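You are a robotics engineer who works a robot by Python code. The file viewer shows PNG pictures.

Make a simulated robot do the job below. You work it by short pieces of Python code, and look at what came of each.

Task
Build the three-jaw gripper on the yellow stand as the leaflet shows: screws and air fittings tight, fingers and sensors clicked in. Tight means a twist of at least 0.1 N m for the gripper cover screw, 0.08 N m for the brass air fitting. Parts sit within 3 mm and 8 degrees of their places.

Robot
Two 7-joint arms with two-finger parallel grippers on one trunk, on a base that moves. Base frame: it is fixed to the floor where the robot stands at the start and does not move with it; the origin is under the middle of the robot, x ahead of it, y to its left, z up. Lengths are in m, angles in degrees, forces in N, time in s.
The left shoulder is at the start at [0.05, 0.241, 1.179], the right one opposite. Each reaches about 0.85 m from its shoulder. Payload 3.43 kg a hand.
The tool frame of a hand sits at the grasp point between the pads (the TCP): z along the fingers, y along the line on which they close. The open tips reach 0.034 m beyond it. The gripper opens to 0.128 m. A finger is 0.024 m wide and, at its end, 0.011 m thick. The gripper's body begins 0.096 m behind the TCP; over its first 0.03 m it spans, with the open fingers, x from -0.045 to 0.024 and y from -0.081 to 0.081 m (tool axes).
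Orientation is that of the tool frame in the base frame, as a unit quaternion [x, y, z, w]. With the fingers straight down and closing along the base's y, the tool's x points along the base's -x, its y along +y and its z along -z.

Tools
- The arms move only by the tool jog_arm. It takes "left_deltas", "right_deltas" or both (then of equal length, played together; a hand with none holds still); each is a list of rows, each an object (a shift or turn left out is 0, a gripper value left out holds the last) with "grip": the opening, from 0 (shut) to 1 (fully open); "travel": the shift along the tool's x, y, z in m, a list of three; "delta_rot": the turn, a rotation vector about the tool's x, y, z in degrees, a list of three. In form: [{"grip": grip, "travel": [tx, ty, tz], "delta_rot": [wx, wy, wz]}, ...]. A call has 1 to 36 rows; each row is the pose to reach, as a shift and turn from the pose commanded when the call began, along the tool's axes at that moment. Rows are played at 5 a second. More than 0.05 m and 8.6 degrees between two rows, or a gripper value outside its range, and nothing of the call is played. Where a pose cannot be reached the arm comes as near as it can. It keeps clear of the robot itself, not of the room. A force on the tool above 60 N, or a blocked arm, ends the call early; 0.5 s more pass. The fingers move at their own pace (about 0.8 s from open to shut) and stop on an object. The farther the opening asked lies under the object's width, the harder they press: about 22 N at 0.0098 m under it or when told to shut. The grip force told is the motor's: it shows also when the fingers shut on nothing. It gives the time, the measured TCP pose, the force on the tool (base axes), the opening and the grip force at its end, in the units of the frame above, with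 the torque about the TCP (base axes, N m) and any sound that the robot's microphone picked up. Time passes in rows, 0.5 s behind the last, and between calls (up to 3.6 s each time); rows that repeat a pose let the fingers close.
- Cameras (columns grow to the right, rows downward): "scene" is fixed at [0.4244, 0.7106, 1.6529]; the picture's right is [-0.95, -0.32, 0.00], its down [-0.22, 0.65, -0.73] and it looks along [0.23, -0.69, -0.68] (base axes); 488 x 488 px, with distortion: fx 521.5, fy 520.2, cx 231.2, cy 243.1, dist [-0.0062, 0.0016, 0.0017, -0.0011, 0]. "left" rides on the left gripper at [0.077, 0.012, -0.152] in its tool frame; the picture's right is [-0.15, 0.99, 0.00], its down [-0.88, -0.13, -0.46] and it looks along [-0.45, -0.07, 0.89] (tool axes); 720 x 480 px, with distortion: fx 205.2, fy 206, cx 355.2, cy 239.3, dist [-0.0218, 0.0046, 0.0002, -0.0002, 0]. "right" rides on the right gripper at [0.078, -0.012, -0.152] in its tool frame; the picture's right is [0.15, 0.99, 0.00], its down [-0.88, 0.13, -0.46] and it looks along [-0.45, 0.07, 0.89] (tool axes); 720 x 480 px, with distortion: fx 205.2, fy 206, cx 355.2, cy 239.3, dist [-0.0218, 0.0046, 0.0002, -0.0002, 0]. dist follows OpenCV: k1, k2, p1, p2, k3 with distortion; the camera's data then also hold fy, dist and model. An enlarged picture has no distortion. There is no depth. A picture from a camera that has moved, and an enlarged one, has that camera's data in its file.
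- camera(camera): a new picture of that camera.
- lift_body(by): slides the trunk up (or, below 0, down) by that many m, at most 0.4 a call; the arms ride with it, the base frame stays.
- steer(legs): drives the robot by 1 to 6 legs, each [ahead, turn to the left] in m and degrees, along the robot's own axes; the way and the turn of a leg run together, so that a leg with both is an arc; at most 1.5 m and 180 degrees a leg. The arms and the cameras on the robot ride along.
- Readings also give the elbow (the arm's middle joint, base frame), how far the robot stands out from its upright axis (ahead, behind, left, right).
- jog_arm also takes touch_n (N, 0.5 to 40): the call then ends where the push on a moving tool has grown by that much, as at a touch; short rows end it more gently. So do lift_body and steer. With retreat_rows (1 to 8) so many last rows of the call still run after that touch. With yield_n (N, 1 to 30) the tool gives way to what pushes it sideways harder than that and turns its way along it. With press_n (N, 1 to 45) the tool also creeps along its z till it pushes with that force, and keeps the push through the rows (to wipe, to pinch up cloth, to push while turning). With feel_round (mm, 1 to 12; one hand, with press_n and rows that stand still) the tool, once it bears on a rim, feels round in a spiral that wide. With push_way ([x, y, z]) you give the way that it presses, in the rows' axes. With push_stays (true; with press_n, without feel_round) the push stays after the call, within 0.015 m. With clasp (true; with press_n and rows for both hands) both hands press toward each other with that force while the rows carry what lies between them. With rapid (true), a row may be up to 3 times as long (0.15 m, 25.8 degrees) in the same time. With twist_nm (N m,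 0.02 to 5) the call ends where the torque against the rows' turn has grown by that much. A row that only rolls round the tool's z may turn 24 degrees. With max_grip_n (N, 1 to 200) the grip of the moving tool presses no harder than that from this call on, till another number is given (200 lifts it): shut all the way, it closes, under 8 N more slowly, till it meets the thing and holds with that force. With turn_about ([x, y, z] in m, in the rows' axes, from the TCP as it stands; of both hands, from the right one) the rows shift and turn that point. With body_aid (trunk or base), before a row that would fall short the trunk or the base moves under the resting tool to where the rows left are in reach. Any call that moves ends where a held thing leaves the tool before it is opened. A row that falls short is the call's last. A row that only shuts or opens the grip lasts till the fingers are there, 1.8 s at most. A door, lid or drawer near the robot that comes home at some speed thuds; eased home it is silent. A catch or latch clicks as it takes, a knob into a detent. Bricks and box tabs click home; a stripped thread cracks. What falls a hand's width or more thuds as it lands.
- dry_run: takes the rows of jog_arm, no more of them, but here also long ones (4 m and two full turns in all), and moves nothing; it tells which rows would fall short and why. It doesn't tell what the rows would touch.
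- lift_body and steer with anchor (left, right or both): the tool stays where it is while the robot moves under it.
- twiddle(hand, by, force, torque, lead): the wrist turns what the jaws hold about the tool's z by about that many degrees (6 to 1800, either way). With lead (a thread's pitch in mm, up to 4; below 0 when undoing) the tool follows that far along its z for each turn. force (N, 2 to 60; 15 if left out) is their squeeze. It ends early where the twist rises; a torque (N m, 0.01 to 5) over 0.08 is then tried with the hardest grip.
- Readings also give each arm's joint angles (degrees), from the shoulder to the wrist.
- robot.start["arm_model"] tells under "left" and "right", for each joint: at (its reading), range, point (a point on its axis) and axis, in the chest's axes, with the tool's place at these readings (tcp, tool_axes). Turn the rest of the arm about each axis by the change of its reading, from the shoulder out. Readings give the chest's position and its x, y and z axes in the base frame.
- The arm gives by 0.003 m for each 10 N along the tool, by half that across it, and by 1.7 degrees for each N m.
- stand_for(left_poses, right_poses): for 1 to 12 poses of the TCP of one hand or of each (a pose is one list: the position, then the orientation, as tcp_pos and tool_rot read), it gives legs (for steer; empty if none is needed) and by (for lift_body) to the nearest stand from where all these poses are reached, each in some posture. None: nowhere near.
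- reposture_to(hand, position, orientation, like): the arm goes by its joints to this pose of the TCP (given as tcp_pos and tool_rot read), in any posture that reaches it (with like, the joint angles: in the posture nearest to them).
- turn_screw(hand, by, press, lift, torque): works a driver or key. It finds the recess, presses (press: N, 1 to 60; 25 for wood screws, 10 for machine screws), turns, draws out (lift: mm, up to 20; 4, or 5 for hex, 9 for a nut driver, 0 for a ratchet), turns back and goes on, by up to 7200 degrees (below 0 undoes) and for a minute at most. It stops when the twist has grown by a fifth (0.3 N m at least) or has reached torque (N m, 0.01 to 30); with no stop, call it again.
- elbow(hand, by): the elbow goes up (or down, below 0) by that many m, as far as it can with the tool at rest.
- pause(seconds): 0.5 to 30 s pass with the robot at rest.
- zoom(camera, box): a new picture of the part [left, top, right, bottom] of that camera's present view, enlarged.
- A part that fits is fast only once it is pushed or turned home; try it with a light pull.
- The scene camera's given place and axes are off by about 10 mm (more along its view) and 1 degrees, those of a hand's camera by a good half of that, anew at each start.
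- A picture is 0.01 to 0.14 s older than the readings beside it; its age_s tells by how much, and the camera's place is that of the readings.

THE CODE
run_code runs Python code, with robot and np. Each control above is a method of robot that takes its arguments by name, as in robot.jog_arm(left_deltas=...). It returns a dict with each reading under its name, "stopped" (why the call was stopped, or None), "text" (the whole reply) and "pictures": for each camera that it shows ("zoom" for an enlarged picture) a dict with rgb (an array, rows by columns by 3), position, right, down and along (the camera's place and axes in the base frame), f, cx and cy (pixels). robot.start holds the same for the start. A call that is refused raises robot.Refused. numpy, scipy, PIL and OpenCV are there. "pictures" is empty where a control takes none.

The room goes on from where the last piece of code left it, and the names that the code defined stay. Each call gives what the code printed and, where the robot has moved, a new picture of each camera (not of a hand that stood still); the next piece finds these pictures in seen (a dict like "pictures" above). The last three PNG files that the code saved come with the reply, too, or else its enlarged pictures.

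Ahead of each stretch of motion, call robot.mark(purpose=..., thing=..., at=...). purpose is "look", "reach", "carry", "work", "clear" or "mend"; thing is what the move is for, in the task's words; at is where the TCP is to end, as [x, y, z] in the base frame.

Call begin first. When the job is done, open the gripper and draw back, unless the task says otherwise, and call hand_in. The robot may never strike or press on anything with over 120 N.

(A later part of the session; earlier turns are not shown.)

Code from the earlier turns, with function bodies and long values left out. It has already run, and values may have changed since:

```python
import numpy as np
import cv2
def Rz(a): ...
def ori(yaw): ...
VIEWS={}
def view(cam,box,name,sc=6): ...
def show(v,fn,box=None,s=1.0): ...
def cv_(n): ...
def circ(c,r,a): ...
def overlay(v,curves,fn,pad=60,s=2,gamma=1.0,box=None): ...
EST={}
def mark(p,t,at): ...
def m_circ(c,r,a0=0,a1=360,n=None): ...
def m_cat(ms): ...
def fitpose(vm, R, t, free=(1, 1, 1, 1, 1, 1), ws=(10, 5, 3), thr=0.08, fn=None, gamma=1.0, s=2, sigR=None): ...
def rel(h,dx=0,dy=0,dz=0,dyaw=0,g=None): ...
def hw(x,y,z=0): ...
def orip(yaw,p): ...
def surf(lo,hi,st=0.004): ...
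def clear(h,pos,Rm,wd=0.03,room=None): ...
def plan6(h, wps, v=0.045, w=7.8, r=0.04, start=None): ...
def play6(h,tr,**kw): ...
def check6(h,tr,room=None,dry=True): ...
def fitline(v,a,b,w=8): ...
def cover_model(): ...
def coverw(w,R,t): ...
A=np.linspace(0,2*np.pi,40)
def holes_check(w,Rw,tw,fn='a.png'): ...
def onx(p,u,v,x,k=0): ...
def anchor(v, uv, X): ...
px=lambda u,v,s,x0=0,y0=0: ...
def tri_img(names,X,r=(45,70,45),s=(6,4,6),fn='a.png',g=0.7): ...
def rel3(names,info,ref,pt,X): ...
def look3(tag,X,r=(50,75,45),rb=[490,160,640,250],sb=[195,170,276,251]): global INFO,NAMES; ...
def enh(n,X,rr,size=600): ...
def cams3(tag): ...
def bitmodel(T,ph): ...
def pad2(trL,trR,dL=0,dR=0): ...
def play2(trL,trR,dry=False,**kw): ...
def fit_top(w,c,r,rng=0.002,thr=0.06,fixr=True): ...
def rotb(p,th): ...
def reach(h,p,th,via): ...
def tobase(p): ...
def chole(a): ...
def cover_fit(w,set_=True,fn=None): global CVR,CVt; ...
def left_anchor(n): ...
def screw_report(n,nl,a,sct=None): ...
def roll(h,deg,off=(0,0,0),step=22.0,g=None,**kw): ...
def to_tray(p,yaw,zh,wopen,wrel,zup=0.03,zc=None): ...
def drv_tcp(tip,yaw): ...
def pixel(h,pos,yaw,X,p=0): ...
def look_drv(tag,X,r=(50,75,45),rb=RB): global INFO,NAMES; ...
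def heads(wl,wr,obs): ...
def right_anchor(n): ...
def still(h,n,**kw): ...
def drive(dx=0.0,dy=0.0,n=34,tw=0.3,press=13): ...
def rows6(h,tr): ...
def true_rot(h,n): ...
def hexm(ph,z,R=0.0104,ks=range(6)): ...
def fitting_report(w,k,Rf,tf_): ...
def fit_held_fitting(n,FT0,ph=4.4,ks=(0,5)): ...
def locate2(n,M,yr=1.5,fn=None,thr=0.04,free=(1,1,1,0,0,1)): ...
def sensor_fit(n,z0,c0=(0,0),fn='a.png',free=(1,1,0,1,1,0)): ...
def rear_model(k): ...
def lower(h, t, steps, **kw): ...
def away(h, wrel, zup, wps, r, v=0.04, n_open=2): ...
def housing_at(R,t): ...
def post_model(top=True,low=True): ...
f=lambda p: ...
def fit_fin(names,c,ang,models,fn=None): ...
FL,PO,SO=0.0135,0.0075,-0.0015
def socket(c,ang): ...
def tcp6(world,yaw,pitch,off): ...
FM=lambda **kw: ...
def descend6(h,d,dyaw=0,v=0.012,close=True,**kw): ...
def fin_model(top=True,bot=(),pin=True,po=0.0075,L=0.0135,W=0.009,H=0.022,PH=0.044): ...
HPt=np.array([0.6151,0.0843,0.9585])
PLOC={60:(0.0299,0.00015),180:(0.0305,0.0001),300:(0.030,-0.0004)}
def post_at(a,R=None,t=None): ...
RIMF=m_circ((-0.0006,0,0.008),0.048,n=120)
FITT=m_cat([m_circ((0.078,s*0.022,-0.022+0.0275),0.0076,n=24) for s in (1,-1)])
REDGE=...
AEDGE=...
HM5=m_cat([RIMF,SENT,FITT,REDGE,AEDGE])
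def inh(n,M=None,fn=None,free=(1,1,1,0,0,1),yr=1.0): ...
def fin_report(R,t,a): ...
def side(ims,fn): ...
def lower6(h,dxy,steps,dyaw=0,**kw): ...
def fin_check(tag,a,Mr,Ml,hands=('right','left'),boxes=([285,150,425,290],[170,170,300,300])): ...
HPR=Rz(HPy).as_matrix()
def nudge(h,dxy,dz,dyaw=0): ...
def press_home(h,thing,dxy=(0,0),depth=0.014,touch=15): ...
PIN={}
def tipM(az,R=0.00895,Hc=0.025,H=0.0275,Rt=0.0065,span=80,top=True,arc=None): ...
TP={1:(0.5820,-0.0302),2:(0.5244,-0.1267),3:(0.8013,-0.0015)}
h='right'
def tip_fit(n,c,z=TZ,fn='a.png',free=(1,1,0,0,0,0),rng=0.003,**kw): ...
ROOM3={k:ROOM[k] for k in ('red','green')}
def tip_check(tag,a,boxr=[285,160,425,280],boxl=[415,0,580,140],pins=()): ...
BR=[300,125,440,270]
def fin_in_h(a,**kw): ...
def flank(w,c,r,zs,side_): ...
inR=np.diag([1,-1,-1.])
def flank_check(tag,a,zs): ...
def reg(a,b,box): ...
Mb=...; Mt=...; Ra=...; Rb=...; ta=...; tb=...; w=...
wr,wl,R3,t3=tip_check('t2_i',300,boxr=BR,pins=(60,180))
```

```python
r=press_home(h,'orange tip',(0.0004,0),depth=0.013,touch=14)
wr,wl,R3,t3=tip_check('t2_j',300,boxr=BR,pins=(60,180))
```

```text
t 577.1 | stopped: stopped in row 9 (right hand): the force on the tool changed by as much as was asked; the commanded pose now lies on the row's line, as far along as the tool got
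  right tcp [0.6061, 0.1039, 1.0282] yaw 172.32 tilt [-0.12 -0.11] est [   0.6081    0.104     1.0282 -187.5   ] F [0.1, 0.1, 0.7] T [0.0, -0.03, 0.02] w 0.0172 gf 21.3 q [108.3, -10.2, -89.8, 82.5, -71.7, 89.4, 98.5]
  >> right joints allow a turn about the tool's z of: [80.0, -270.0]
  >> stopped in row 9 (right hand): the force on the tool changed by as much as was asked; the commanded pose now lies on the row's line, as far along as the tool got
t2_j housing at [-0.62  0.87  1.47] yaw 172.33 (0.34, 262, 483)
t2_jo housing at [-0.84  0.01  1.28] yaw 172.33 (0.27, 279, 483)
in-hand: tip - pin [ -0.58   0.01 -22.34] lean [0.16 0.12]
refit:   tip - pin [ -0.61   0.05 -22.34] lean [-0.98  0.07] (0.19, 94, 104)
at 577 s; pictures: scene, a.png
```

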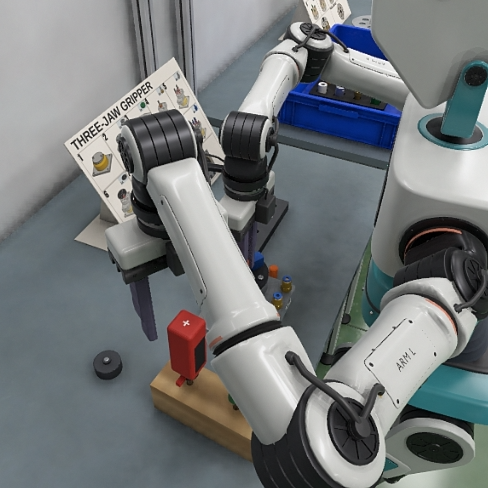

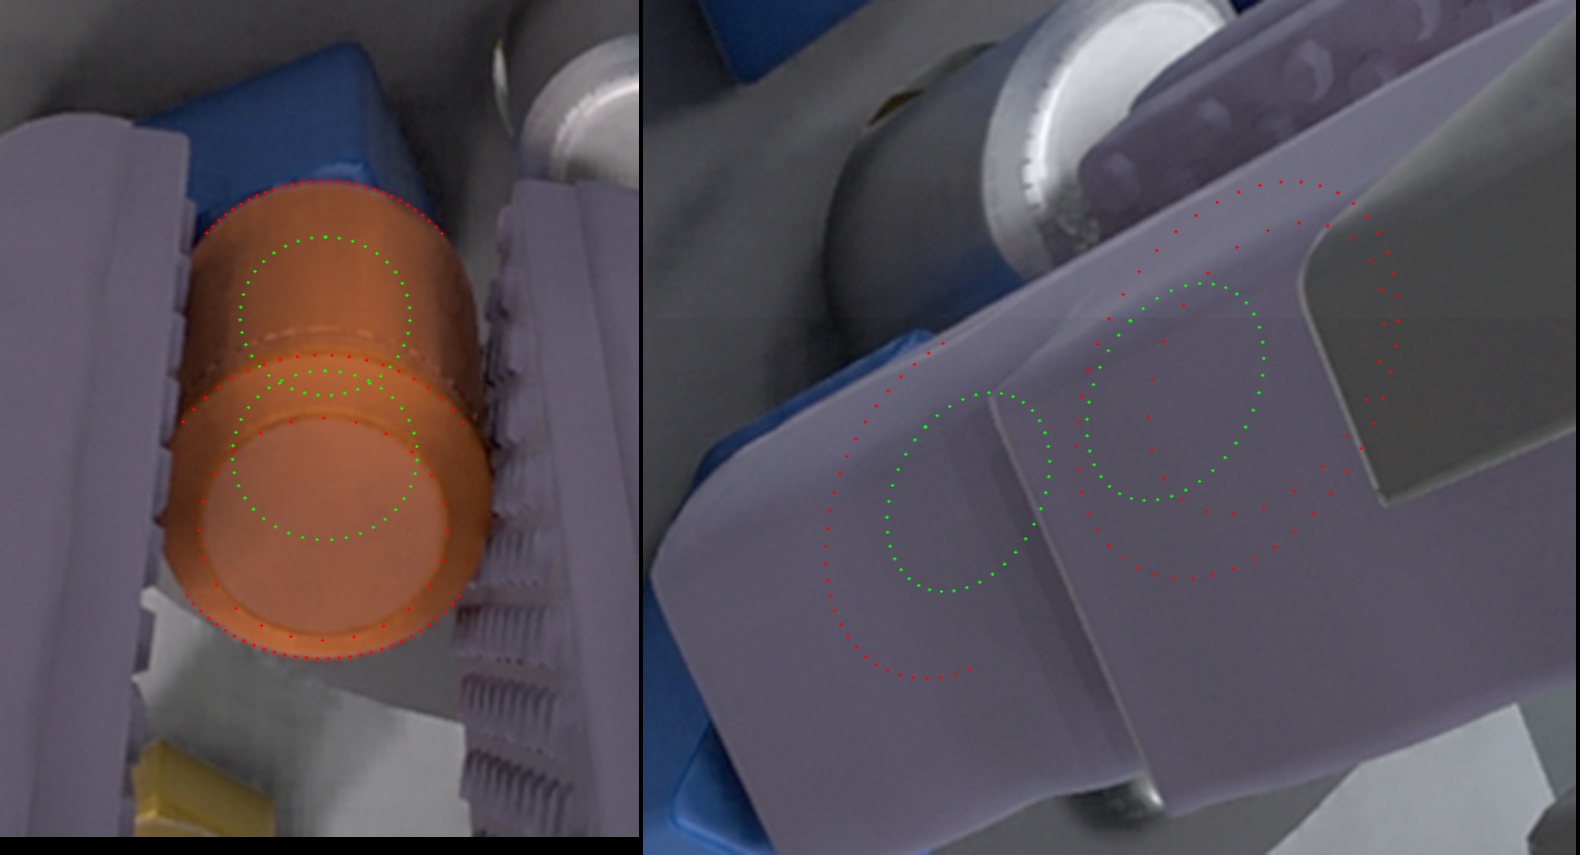

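```python
ROOM3['pin300']=(tuple(PIN[300][:2]),0,(0.009,0.009),(0.96,1.0165))
ROOM3['sens']=(tuple(hw(-0.066,0,0)[:2]),-7.7,(0.013,0.03),(0.91,0.969))
ROOM3['plate']=((0.6152,0.0844),-7.4,(0.07,0.07),(0.84,0.8615))
ROOM3['tray']=((0.68,-0.165),-7.4,(0.065,0.105),(0.84,0.872))
p=TP[1]
for yw in (-127.7,-140,-150,-165):
    print(yw,clear('right',np.array([p[0],p[1],0.888]),ori(yw).as_matrix(),0.034,ROOM3))
yw=-140
EST[h][:3]=wr['pt']
tr=away(h,0.024,0.045,[(p[0]+0.003,p[1]+0.004,1.06,yw,0.03),(p[0],p[1],0.98,yw,0.034),(p[0],p[1],0.916,yw,0.034)],r=[0.012,0.04,0.02],v=0.037)
check6(h,tr[4:],room=ROOM3,dry=False); check6(h,tr); print(tr[:,:4].round(3).tolist())
```

```text
-127.7 {'red': 204, 'green': 231, 'hous': 27, 'air': 32, 'pin60': 25, 'fin60': 44, 'pin180': 23, 'fin180': 44, 'pin300': 31, 'fin300': 55, 'sens': 66, 'plate': 23, 'tray': 20}
-140 {'red': 214, 'green': 248, 'hous': 19, 'air': 26, 'pin60': 36, 'fin60': 31, 'pin180': 29, 'fin180': 46, 'pin300': 50, 'fin300': 68, 'sens': 64, 'plate': 19, 'tray': 20}
-150 {'red': 227, 'green': 255, 'hous': 18, 'air': 23, 'pin60': 35, 'fin60': 20, 'pin180': 43, 'fin180': 50, 'pin300': 62, 'fin300': 63, 'sens': 64, 'plate': 18, 'tray': 22}
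-165 {'red': 240, 'green': 255, 'hous': 17, 'air': 25, 'pin60': 24, 'fin60': 9, 'pin180': 56, 'fin180': 52, 'pin300': 56, 'fin300': 56, 'sens': 68, 'plate': 17, 'tray': 27}
13 rows, clearance {'red': 155, 'green': 185, 'hous': 38, 'air': 48, 'pin60': 21, 'fin60': 38, 'pin180': 29, 'fin180': 48, 'pin300': 19, 'fin300': 45, 'sens': 81, 'plate': 28, 'tray': 23}
17 rows, clearance {'red': 117, 'bar': 151, 'green': 147, 'block': 153}
every row is in reach
[[0.608, 0.104, 1.027, -187.5], [0.608, 0.104, 1.027, -187.5], [0.608, 0.104, 1.04, -187.5], [0.608, 0.103, 1.065, -187.238], [0.604, 0.082, 1.07, -179.726], [0.6, 0.061, 1.068, -172.069], [0.597, 0.041, 1.066, -164.413], [0.593, 0.02, 1.064, -156.756], [0.589, -0.001, 1.061, -149.099], [0.585, -0.023, 1.043, -141.647], [0.583, -0.029, 1.007, -140.0], [0.582, -0.03, 0.971, -140.0], [0.582, -0.03, 0.946, -140.0], [0.582, -0.03, 0.929, -140.0], [0.582, -0.03, 0.921, -140.0], [0.582, -0.03, 0.917, -140.0], [0.582, -0.03, 0.916, -140.0]]
at 577 s; pictures: scene
```

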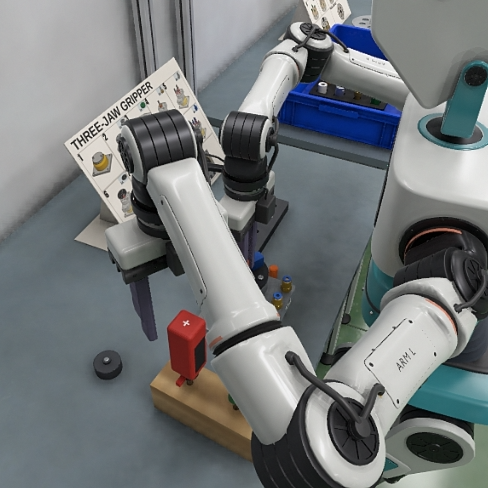

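```python
mark('clear','orange tip',rel(h,dz=0.045))
r=play6(h,tr[:2])
mark('reach','orange tip',(p[0],p[1],0.916))
r=play6(h,tr[2:])
view('right',[295,170,415,265],'t1_a')
v,R,t=tip_fit('t1_a',p)
v,R,t=tip_fit('t1_a',t,free=(1,1,1,0,0,0),R=0.0089,top=False)
view('left',[415,0,580,140],'hs_l3'); show(VIEWS['hs_l3'],'b.png',s=1.5)
```

```text
t 578.1 | stopped: None
  right tcp [0.6061, 0.1039, 1.0283] yaw 172.32 tilt [-0.12 -0.11] est [   0.6079    0.1037    1.0272 -187.5   ] F [0.0, -0.9, 0.6] T [-0.01, -0.02, 0.01] w 0.0239 gf 0.1 q [108.3, -10.2, -89.8, 82.5, -71.7, 89.5, 98.5]
  >> right joints allow a turn about the tool's z of: [80.0, -270.0]
t 581.3 | stopped: None
  right tcp [0.5822, -0.0315, 0.9173] yaw -139.87 tilt [-0.15  0.07] est [   0.582    -0.0302    0.916  -140.    ] F [-0.2, 0.5, 0.2] T [-0.01, 0.0, 0.0] w 0.0331 gf 0.1 q [92.5, 14.5, -94.9, 115.2, -89.5, 85.1, 58.7]
  >> right joints allow a turn about the tool's z of: [110.0, -230.0]
t1_a tip at [ 0.582  -0.0302  0.8488] from tcp [ -0.16   0.11 -68.53] lean [0. 0.] (0.45, 80, 102)
t1_a tip at [ 0.5826 -0.0295  0.8511] from tcp [  0.4    0.74 -66.27] lean [0. 0.] (0.18, 66, 78)
at 581 s; pictures: scene, right, a.png, b.png
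```

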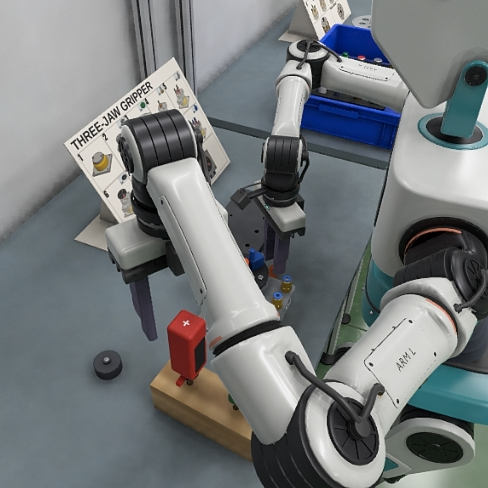

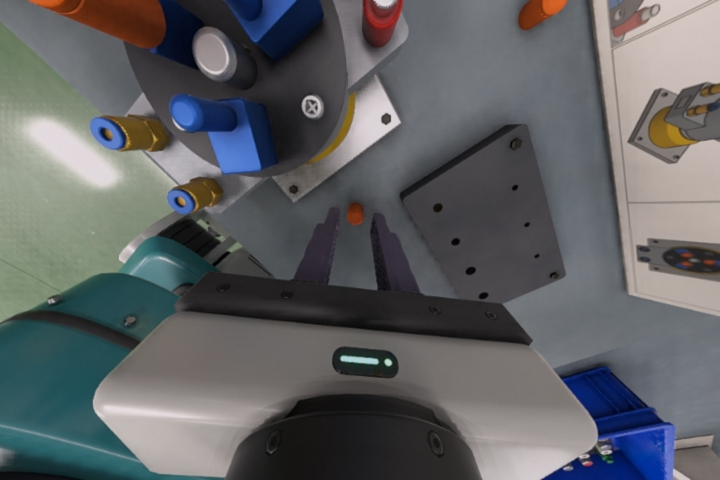

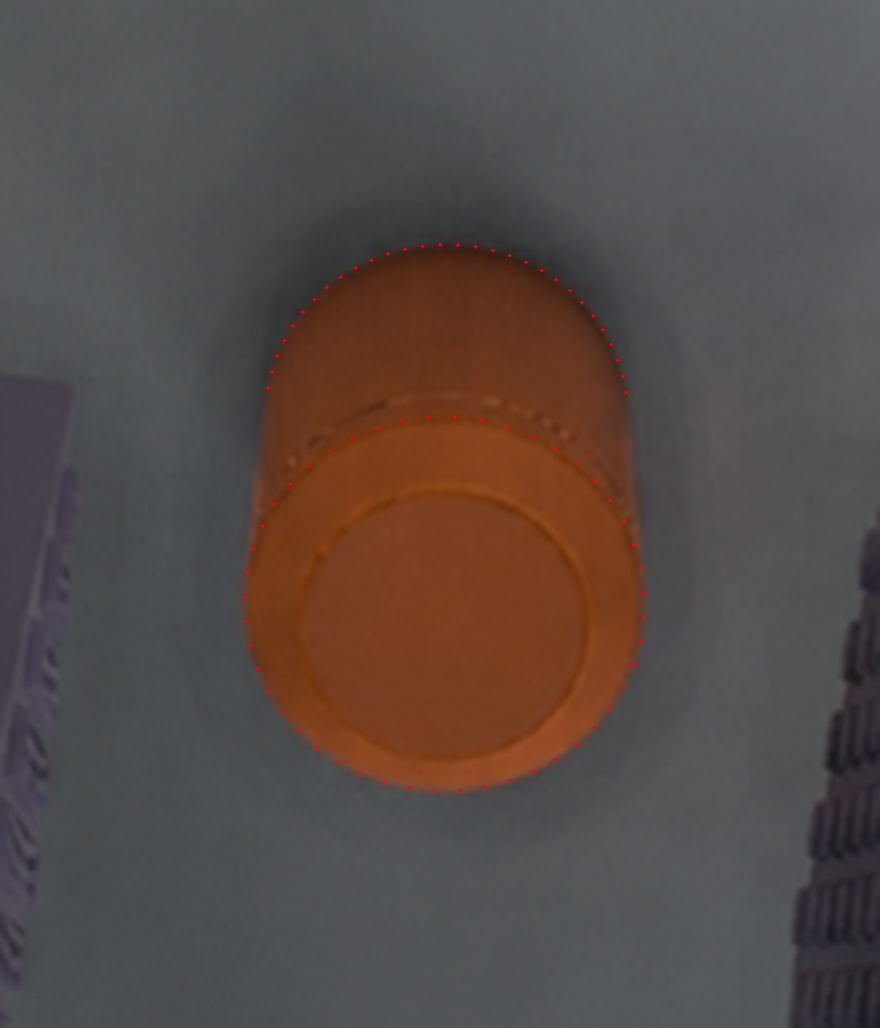

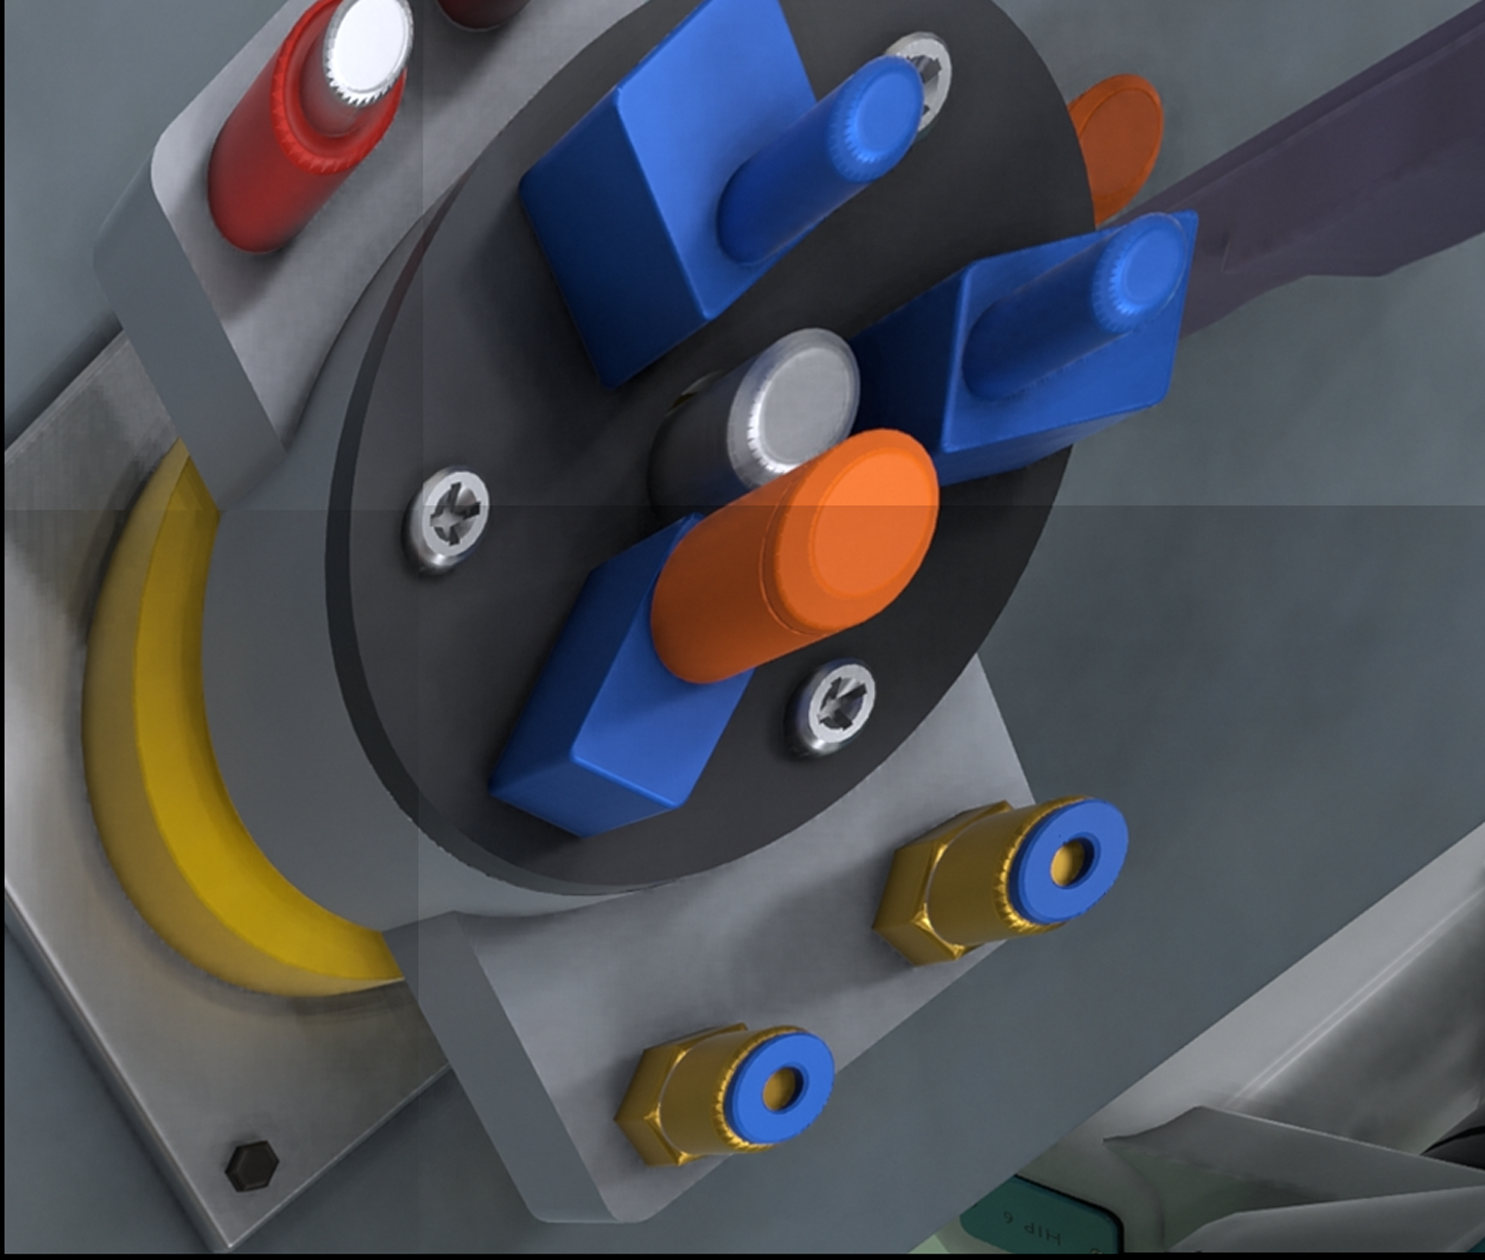

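```python
import inspect
h='right'
mark('reach','orange tip',EST[h][:3]+[0,0,-0.0275])
r=descend6(h,(0,0,-0.0275))
view('right',[295,170,415,265],'t1g')
v,R,t=tip_fit('t1g',TP[1],free=(1,1,1,0,0,0),R=0.0089,top=False,span=50,arc=55)
print(v['Rt'].T@(t-v['pt']))
```

```text
t 582.8 | stopped: None
  right tcp [0.5809, -0.0286, 0.8898] yaw -139.87 tilt [-0.25  0.03] est [   0.582    -0.0302    0.8885 -140.    ] F [0.2, -0.5, 0.2] T [0.02, -0.02, 0.03] w 0.0171 gf 21.9 q [89.8, 13.9, -97.6, 114.5, -93.2, 83.0, 59.0]
  >> right joints allow a turn about the tool's z of: [110.0, -230.0]
t1g tip at [ 0.5808 -0.0284  0.8522] from tcp [ -0.41  -0.05 -38.01] lean [0. 0.] (0.45, 71, 80)
[-0.0003 -0.0002  0.038 ]
at 583 s; pictures: scene, right, a.png
```

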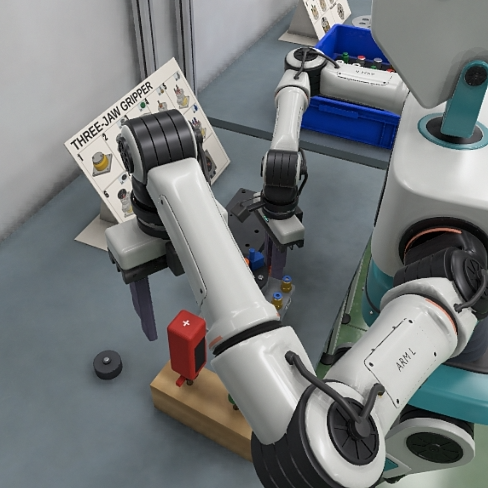

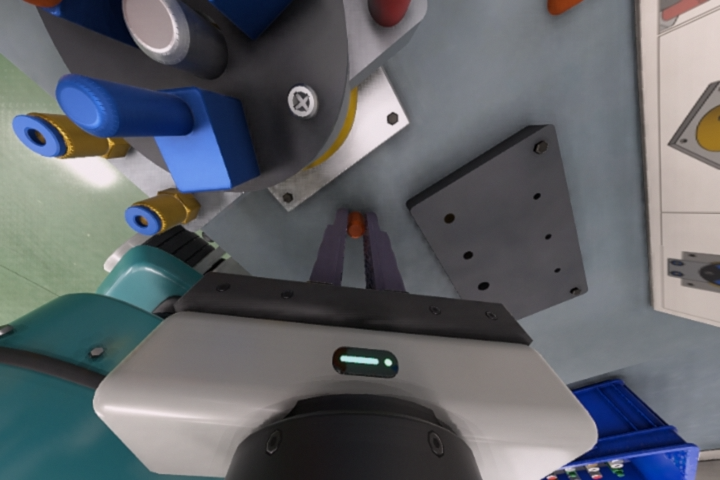

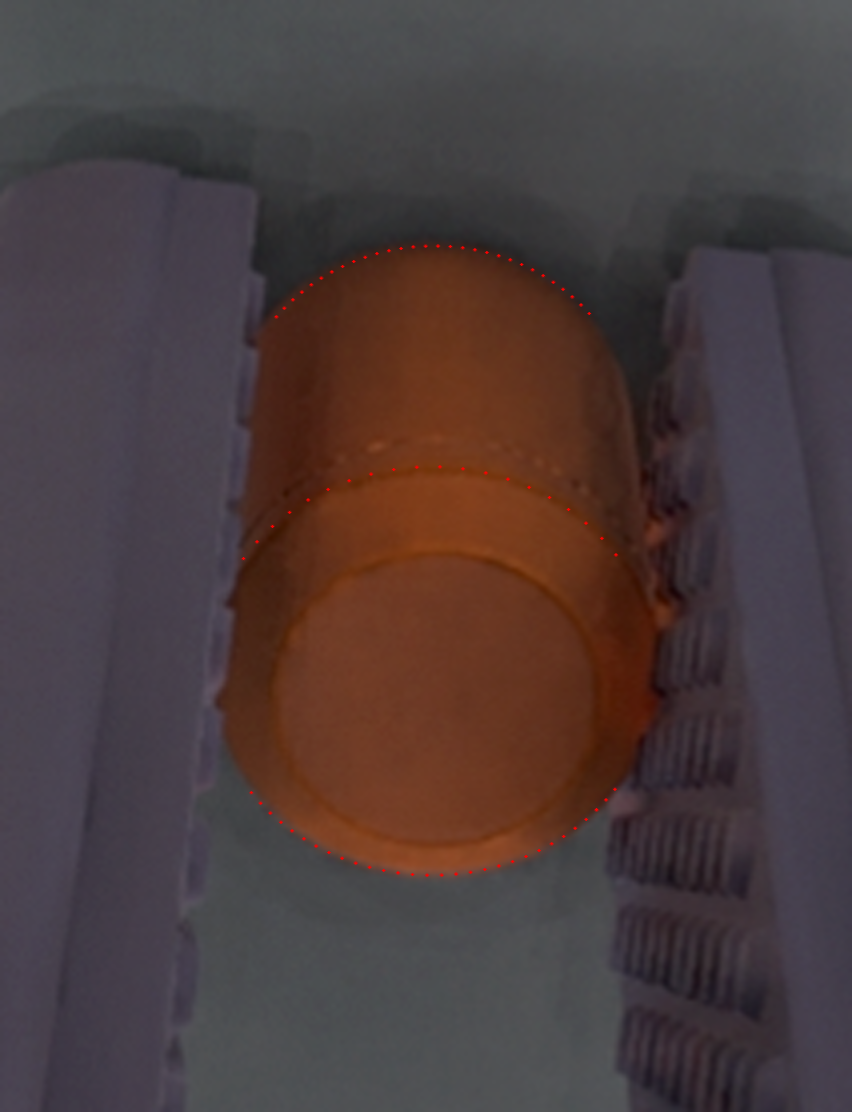

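```python
print([n for n in VIEWS if n.startswith('t2')])
def inhand_fit(n,t0=(-0.0005,0,0.0385),fixz=None,fn=None):
    v=cv_(n); tg=v['pt']+v['Rt']@np.array([t0[0],t0[1],fixz or t0[2]])
    az=np.degrees(np.arctan2(*(v['position'][:2]-tg[:2])[::-1])); M=tipM(az,R=0.0089,top=False,span=50,arc=55)
    R0=v['Rt']@inR; 
    # keep model azimuth in world axes
    from scipy.spatial.transform import Rotation as Ro
    zz=R0[:,2]; ax=np.cross([0,0,1],zz); R0=Ro.from_rotvec(ax).as_matrix()
    R,t,q=fitpose([(v,M)],R0,tg,free=(1,1,0 if fixz else 1,0,0,0),ws=(5,4,3),thr=0.035)
    if fn: overlay(v,[M[0]@R.T+t],fn,s=4,pad=60,gamma=0.8)
    return v['Rt'].T@(t-v['pt']),q
for n in [n for n in VIEWS if n.startswith('t2') and VIEWS[n]['cam']=='right']+['t1g']:
    try:
        a,q=inhand_fit(n); b,q2=inhand_fit(n,fixz=0.0386); print(n,VIEWS[n]['tcp'],(a*1000).round(2),q,(b*1000).round(2),q2)
    except Exception as e: print(n,e)
```

```text
['t2_a', 't2_b', 't2_c', 't2_co', 't2_d', 't2_do', 't2_e', 't2_eo', 't2_f', 't2_fo', 't2_fs', 't2_g', 't2_go', 't2_gs', 't2_h', 't2_ho', 't2_hs', 't2_i', 't2_io', 't2_is', 't2_j', 't2_jo']
t2_a [ 0.5223 -0.1272  0.9187] [-2.53  0.8  42.86] (0.64, 24, 80) [-0.99  0.54 38.6 ] (0.75, 22, 80)
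t2_b [ 0.5235 -0.1267  0.8891] [-0.25 -0.12 37.19] (0.16, 67, 80) [-0.91 -0.06 38.6 ] (0.69, 71, 80)
t2_c [0.6066 0.1022 1.0562] [-0.1  -0.11 36.78] (0.26, 66, 80) [-0.98  0.02 38.6 ] (0.61, 63, 80)
t2_d [0.6091 0.1019 1.052 ] [ 0.12 -0.12 36.36] (0.26, 64, 80) [-1.02 -0.02 38.61] (0.75, 57, 80)
t2_e [0.6099 0.1027 1.0479] [ 0.15 -0.14 36.27] (0.3, 64, 80) [-1.04 -0.03 38.61] (0.58, 56, 80)
t2_f [0.6099 0.103  1.0478] [ 0.12 -0.12 36.33] (0.34, 65, 80) [-1.04 -0.03 38.61] (0.5, 57, 80)
t2_g [0.6088 0.1042 1.0482] [ 0.16 -0.11 36.24] (0.36, 65, 80) [-1.05 -0.02 38.6 ] (0.52, 55, 80)
t2_h [0.6079 0.1041 1.0503] [ 0.1  -0.13 36.35] (0.3, 65, 80) [-1.04 -0.03 38.6 ] (0.54, 55, 80)
t2_i [0.6069 0.1033 1.0306] [ 0.26 -0.15 36.01] (0.17, 65, 80) [-1.05  0.04 38.6 ] (0.63, 49, 80)
t2_j [0.6061 0.1039 1.0282] [ 0.23 -0.14 36.04] (0.2, 65, 80) [-1.06  0.03 38.6 ] (0.55, 47, 80)
t1g [ 0.5809 -0.0286  0.8898] [-0.2  -0.19 37.81] (0.41, 67, 80) [-0.58 -0.1  38.6 ] (0.44, 66, 80)
at 583 s; pictures: none, as the robot has not moved
```

```python
v,R,t=tip_fit('t2_b',TP[2],free=(1,1,1,0,0,0),R=0.0089,top=False,span=50,arc=55,fn=None); print(v['Rt'].T@(t-v['pt']))
inT=np.array([-0.00055,-0.0001,0.0392])
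yaw=-127.7
P=tcp6(PIN[60]+[0,0,0.005],yaw,0,inT); print(P)
e=EST[h]
wps=[(e[0],e[1],0.96,e[3],0,0),(e[0]+0.002,e[1]+0.004,1.072,-134,0,0),(P[0],P[1],1.072,yaw,0,0),(P[0],P[1],P[2],yaw,0,0)]
tr=plan6(h,wps,v=0.04,r=0.03)
print(tr.round(4)); check6(h,tr,room=ROOM3)
print(ROOM3.keys() if isinstance(ROOM3,dict) else ROOM3)
```

```text
t2_b tip at [ 0.5238 -0.1257  0.8517] from tcp [ -0.33   0.09 -37.33] lean [0. 0.] (0.15, 68, 80)
[-0.0003 -0.0001  0.0373]
[0.6029 0.0681 1.0546]
[[   0.582    -0.0302    0.9015 -140.        0.        0.    ]
 [   0.582    -0.0302    0.9275 -140.        0.        0.    ]
 [   0.5822   -0.0298    0.9646 -139.4659    0.        0.    ]
 [   0.5827   -0.0287    1.0017 -137.7679    0.        0.    ]
 [   0.5834   -0.0274    1.0387 -135.7814    0.        0.    ]
 [   0.5869   -0.0115    1.0694 -133.15      0.        0.    ]
 [   0.5942    0.0246    1.072  -130.6083    0.        0.    ]
 [   0.5992    0.05      1.0716 -128.9072    0.        0.    ]
 [   0.6024    0.0657    1.0675 -127.8576    0.        0.    ]
 [   0.6029    0.0681    1.0594 -127.7       0.        0.    ]
 [   0.6029    0.0681    1.0557 -127.7       0.        0.    ]
 [   0.6029    0.0681    1.0546 -127.7       0.        0.    ]]
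12 rows, clearance {'red': 162, 'green': 197, 'hous': 32, 'air': 38, 'pin60': 9, 'fin60': 31, 'pin180': 15, 'fin180': 32, 'pin300': 8, 'fin300': 32, 'sens': 66, 'plate': 28, 'tray': 32}
every row is in reach
dict_keys(['red', 'green', 'hous', 'air', 'pin60', 'fin60', 'pin180', 'fin180', 'pin300', 'fin300', 'sens', 'plate', 'tray'])
at 583 s; pictures: scene
```

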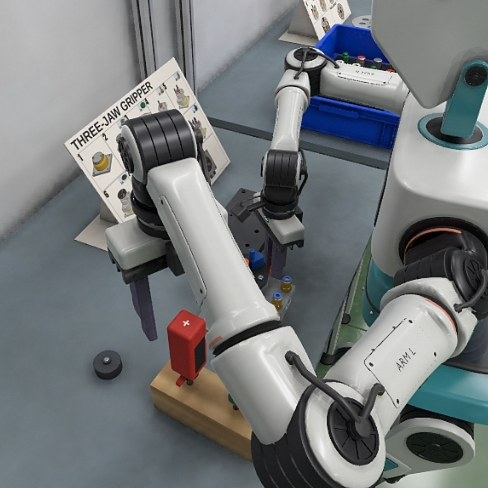

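```python
for k in ('pin60','pin180','pin300'): print(k,ROOM3[k])
for p in tr:
    c=clear(h,p[:3],orip(p[3],0).as_matrix(),0.018,ROOM3); print(p[:4].round(3),{k:c[k] for k in ('pin60','pin180','pin300','hous')})
for dz in (0.01,0.02,0.027):
  for wd in (0.018,0.024):
    c=clear(h,P-[0,0,dz],orip(yaw,0).as_matrix(),wd,ROOM3); print(dz,wd,{k:c[k] for k in ('pin60','pin180','pin300','hous','fin60','fin300')})
for n in ('t2_f','t2_g','t2_h','t2_i','t2_j'):
    Mx=m_cat([HM5]+[m_circ(HPR.T@(PIN[k]-HPt),0.0032,n=20) for k in (60,180)])
    w=inh(n,Mx); print(n,(w['Rt'].T@(PIN[300]-w['pt'])*1000).round(2), (w['Rt'].T@[0,0,-1.]).round(4))
```

```text
pin60 ((np.float64(0.6024468979849057), np.float64(0.06772740376868791)), 0, (0.005, 0.005), (0.96, 1.011))
pin180 ((np.float64(0.6362948346518982), np.float64(0.08107341002363375)), 0, (0.005, 0.005), (0.96, 1.011))
pin300 ((np.float64(0.6077697027572322), np.float64(0.10368074851941576)), 0, (0.009, 0.009), (0.96, 1.0165))
[   0.582   -0.03     0.901 -140.   ] {'pin60': 46, 'pin180': 40, 'pin300': 56, 'hous': 32}
[   0.582   -0.03     0.927 -140.   ] {'pin60': 48, 'pin180': 64, 'pin300': 71, 'hous': 44}
[   0.582   -0.03     0.965 -139.466] {'pin60': 68, 'pin180': 95, 'pin300': 83, 'hous': 43}
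[   0.583   -0.029    1.002 -137.768] {'pin60': 68, 'pin180': 96, 'pin300': 99, 'hous': 46}
[   0.583   -0.027    1.039 -135.781] {'pin60': 70, 'pin180': 97, 'pin300': 100, 'hous': 58}
[   0.587   -0.012    1.069 -133.15 ] {'pin60': 59, 'pin180': 86, 'pin300': 87, 'hous': 74}
[   0.594    0.025    1.072 -130.608] {'pin60': 33, 'pin180': 58, 'pin300': 53, 'hous': 71}
[   0.599    0.05     1.072 -128.907] {'pin60': 26, 'pin180': 39, 'pin300': 31, 'hous': 71}
[   0.602    0.066    1.068 -127.858] {'pin60': 22, 'pin180': 26, 'pin300': 19, 'hous': 67}
[   0.603    0.068    1.059 -127.7  ] {'pin60': 14, 'pin180': 18, 'pin300': 11, 'hous': 58}
[   0.603    0.068    1.056 -127.7  ] {'pin60': 10, 'pin180': 16, 'pin300': 8, 'hous': 55}
[   0.603    0.068    1.055 -127.7  ] {'pin60': 9, 'pin180': 15, 'pin300': 8, 'hous': 54}
0.01 0.018 {'pin60': -1, 'pin180': 12, 'pin300': 7, 'hous': 44, 'fin60': 21, 'fin300': 23}
0.01 0.024 {'pin60': -1, 'pin180': 12, 'pin300': 7, 'hous': 44, 'fin60': 21, 'fin300': 23}
0.02 0.018 {'pin60': -5, 'pin180': 12, 'pin300': 7, 'hous': 34, 'fin60': 11, 'fin300': 14}
0.02 0.024 {'pin60': -5, 'pin180': 12, 'pin300': 7, 'hous': 34, 'fin60': 11, 'fin300': 14}
0.027 0.018 {'pin60': -5, 'pin180': 12, 'pin300': 7, 'hous': 27, 'fin60': 4, 'fin300': 9}
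0.027 0.024 {'pin60': -5, 'pin180': 12, 'pin300': 7, 'hous': 27, 'fin60': 4, 'fin300': 9}
t2_f housing at [-0.06  0.28  0.6 ] yaw 172.33 (0.37, 262, 483)
t2_f [-1.88  0.19 36.55] [0.0132 0.0022 0.9999]
t2_g housing at [-0.49  0.66  1.14] yaw 172.35 (0.32, 249, 483)
t2_g [-2.01  0.7  36.45] [ 0.0023 -0.0035  1.    ]
t2_h housing at [-0.36  0.58  1.83] yaw 172.35 (0.33, 258, 483)
t2_h [-0.53 -0.16 37.99] [ 0.0024 -0.0025  1.    ]
t2_i housing at [-0.33  0.08  1.1 ] yaw 172.34 (0.34, 237, 483)
t2_i [ 0.12 -0.13 19.04] [ 0.0014 -0.0035  1.    ]
t2_j housing at [-0.62  0.87  1.47] yaw 172.33 (0.34, 262, 483)
t2_j [-0.08 -0.02 16.26] [ 0.0024 -0.0024  1.    ]
at 583 s; pictures: none, as the robot has not moved
```

```python
inT=np.array([-0.0003,-0.0001,0.0392])
P=tcp6(PIN[60]+[0,0,0.005],yaw,0,inT); print(P)
e=EST[h]
wps=[(e[0],e[1],0.96,e[3],0,0),(e[0]+0.002,e[1]+0.004,1.072,-134,0,0),(P[0],P[1],1.072,yaw,0,0),(P[0],P[1],P[2],yaw,0,0)]
tr=plan6(h,wps,v=0.04,r=0.03)
mark('carry','orange tip',P)
r=play6(h,tr)
v=view('right',[230,90,480,330],'t1_wide',sc=3); from PIL import Image; Image.fromarray(v['rgb']).save('b.png')
```

```text
[0.6027 0.0679 1.0546]
t 585.6 | stopped: None
  right tcp [0.6016, 0.0681, 1.0556] yaw -127.54 tilt [ 0.26 -0.  ] est [   0.6027    0.0679    1.0546 -127.7   ] F [-0.1, 0.4, 0.4] T [0.02, 0.0, 0.0] w 0.0171 gf 21.8 q [105.2, -3.9, -81.8, 89.9, -75.1, 97.0, 41.8]
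  >> right joints allow a turn about the tool's z of: [160.0, -210.0]
at 586 s; pictures: scene, right, b.png
```

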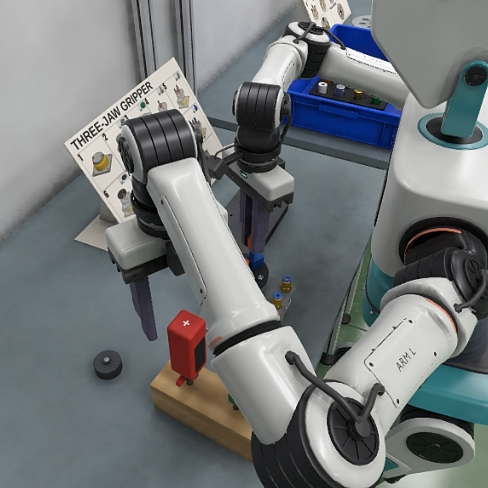

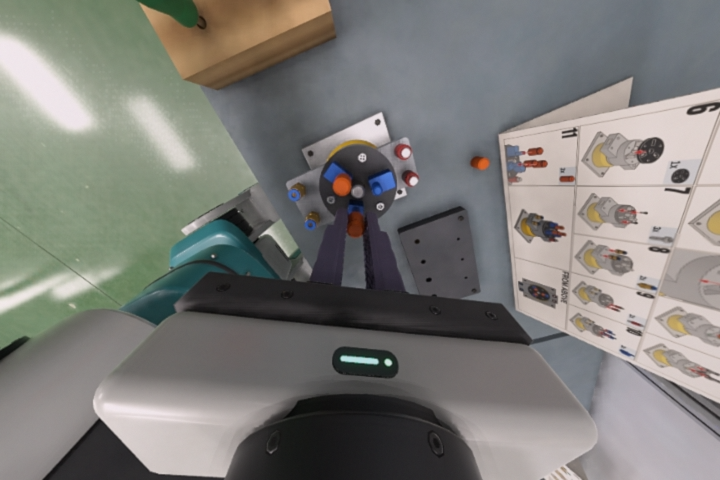

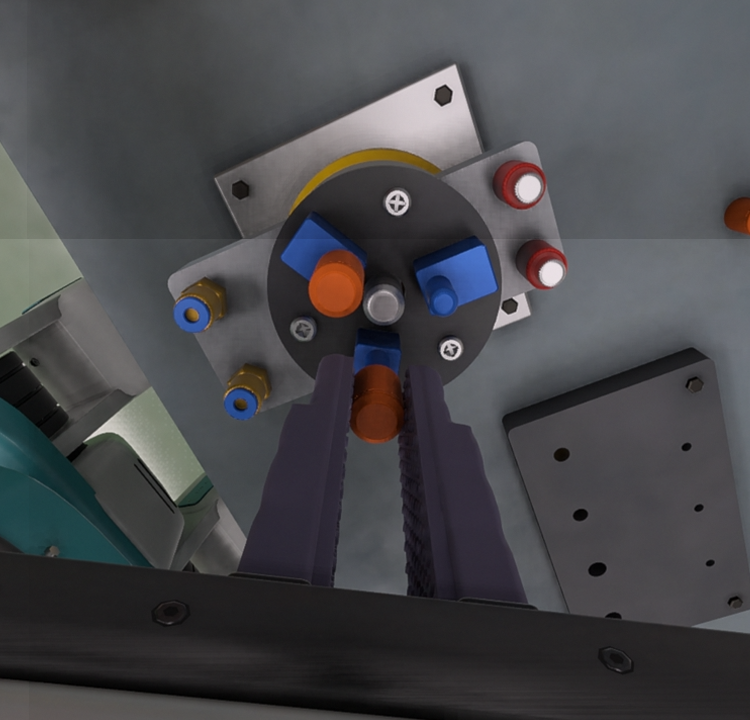

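```python
BR2=[280,125,425,250]
wr,wl,R3,t3=tip_check('t1_c',60,boxr=BR2,pins=(180,))
print(inhand_fit('t1_c'))
overlay(wr,[HM5[0]@HPR.T+HPt]+[circ(PIN[180],0.0032,A),circ(PIN[300]+[0,0,0.0055],0.0065,A),circ(PIN[60],0.005,A),circ(PIN[60]-[0,0,0.022],0.005,A)],'b.png',s=2,gamma=0.8);
```

```text
t1_c housing at [-0.27  0.13  0.81] yaw 172.33 (0.34, 352, 463)
t1_co housing at [-0.74  0.11  1.16] yaw 172.35 (0.21, 294, 463)
in-hand: tip - pin [-0.32 -0.22  5.22] lean [-0.32  0.03]
refit:   tip - pin [-0.62 -0.39  5.22] lean [ 0.04 -0.71] (0.3, 83, 104)
(array([-0.0001, -0.0002,  0.0378]), (0.3, 69, 80))
at 586 s; pictures: a.png, b.png
```

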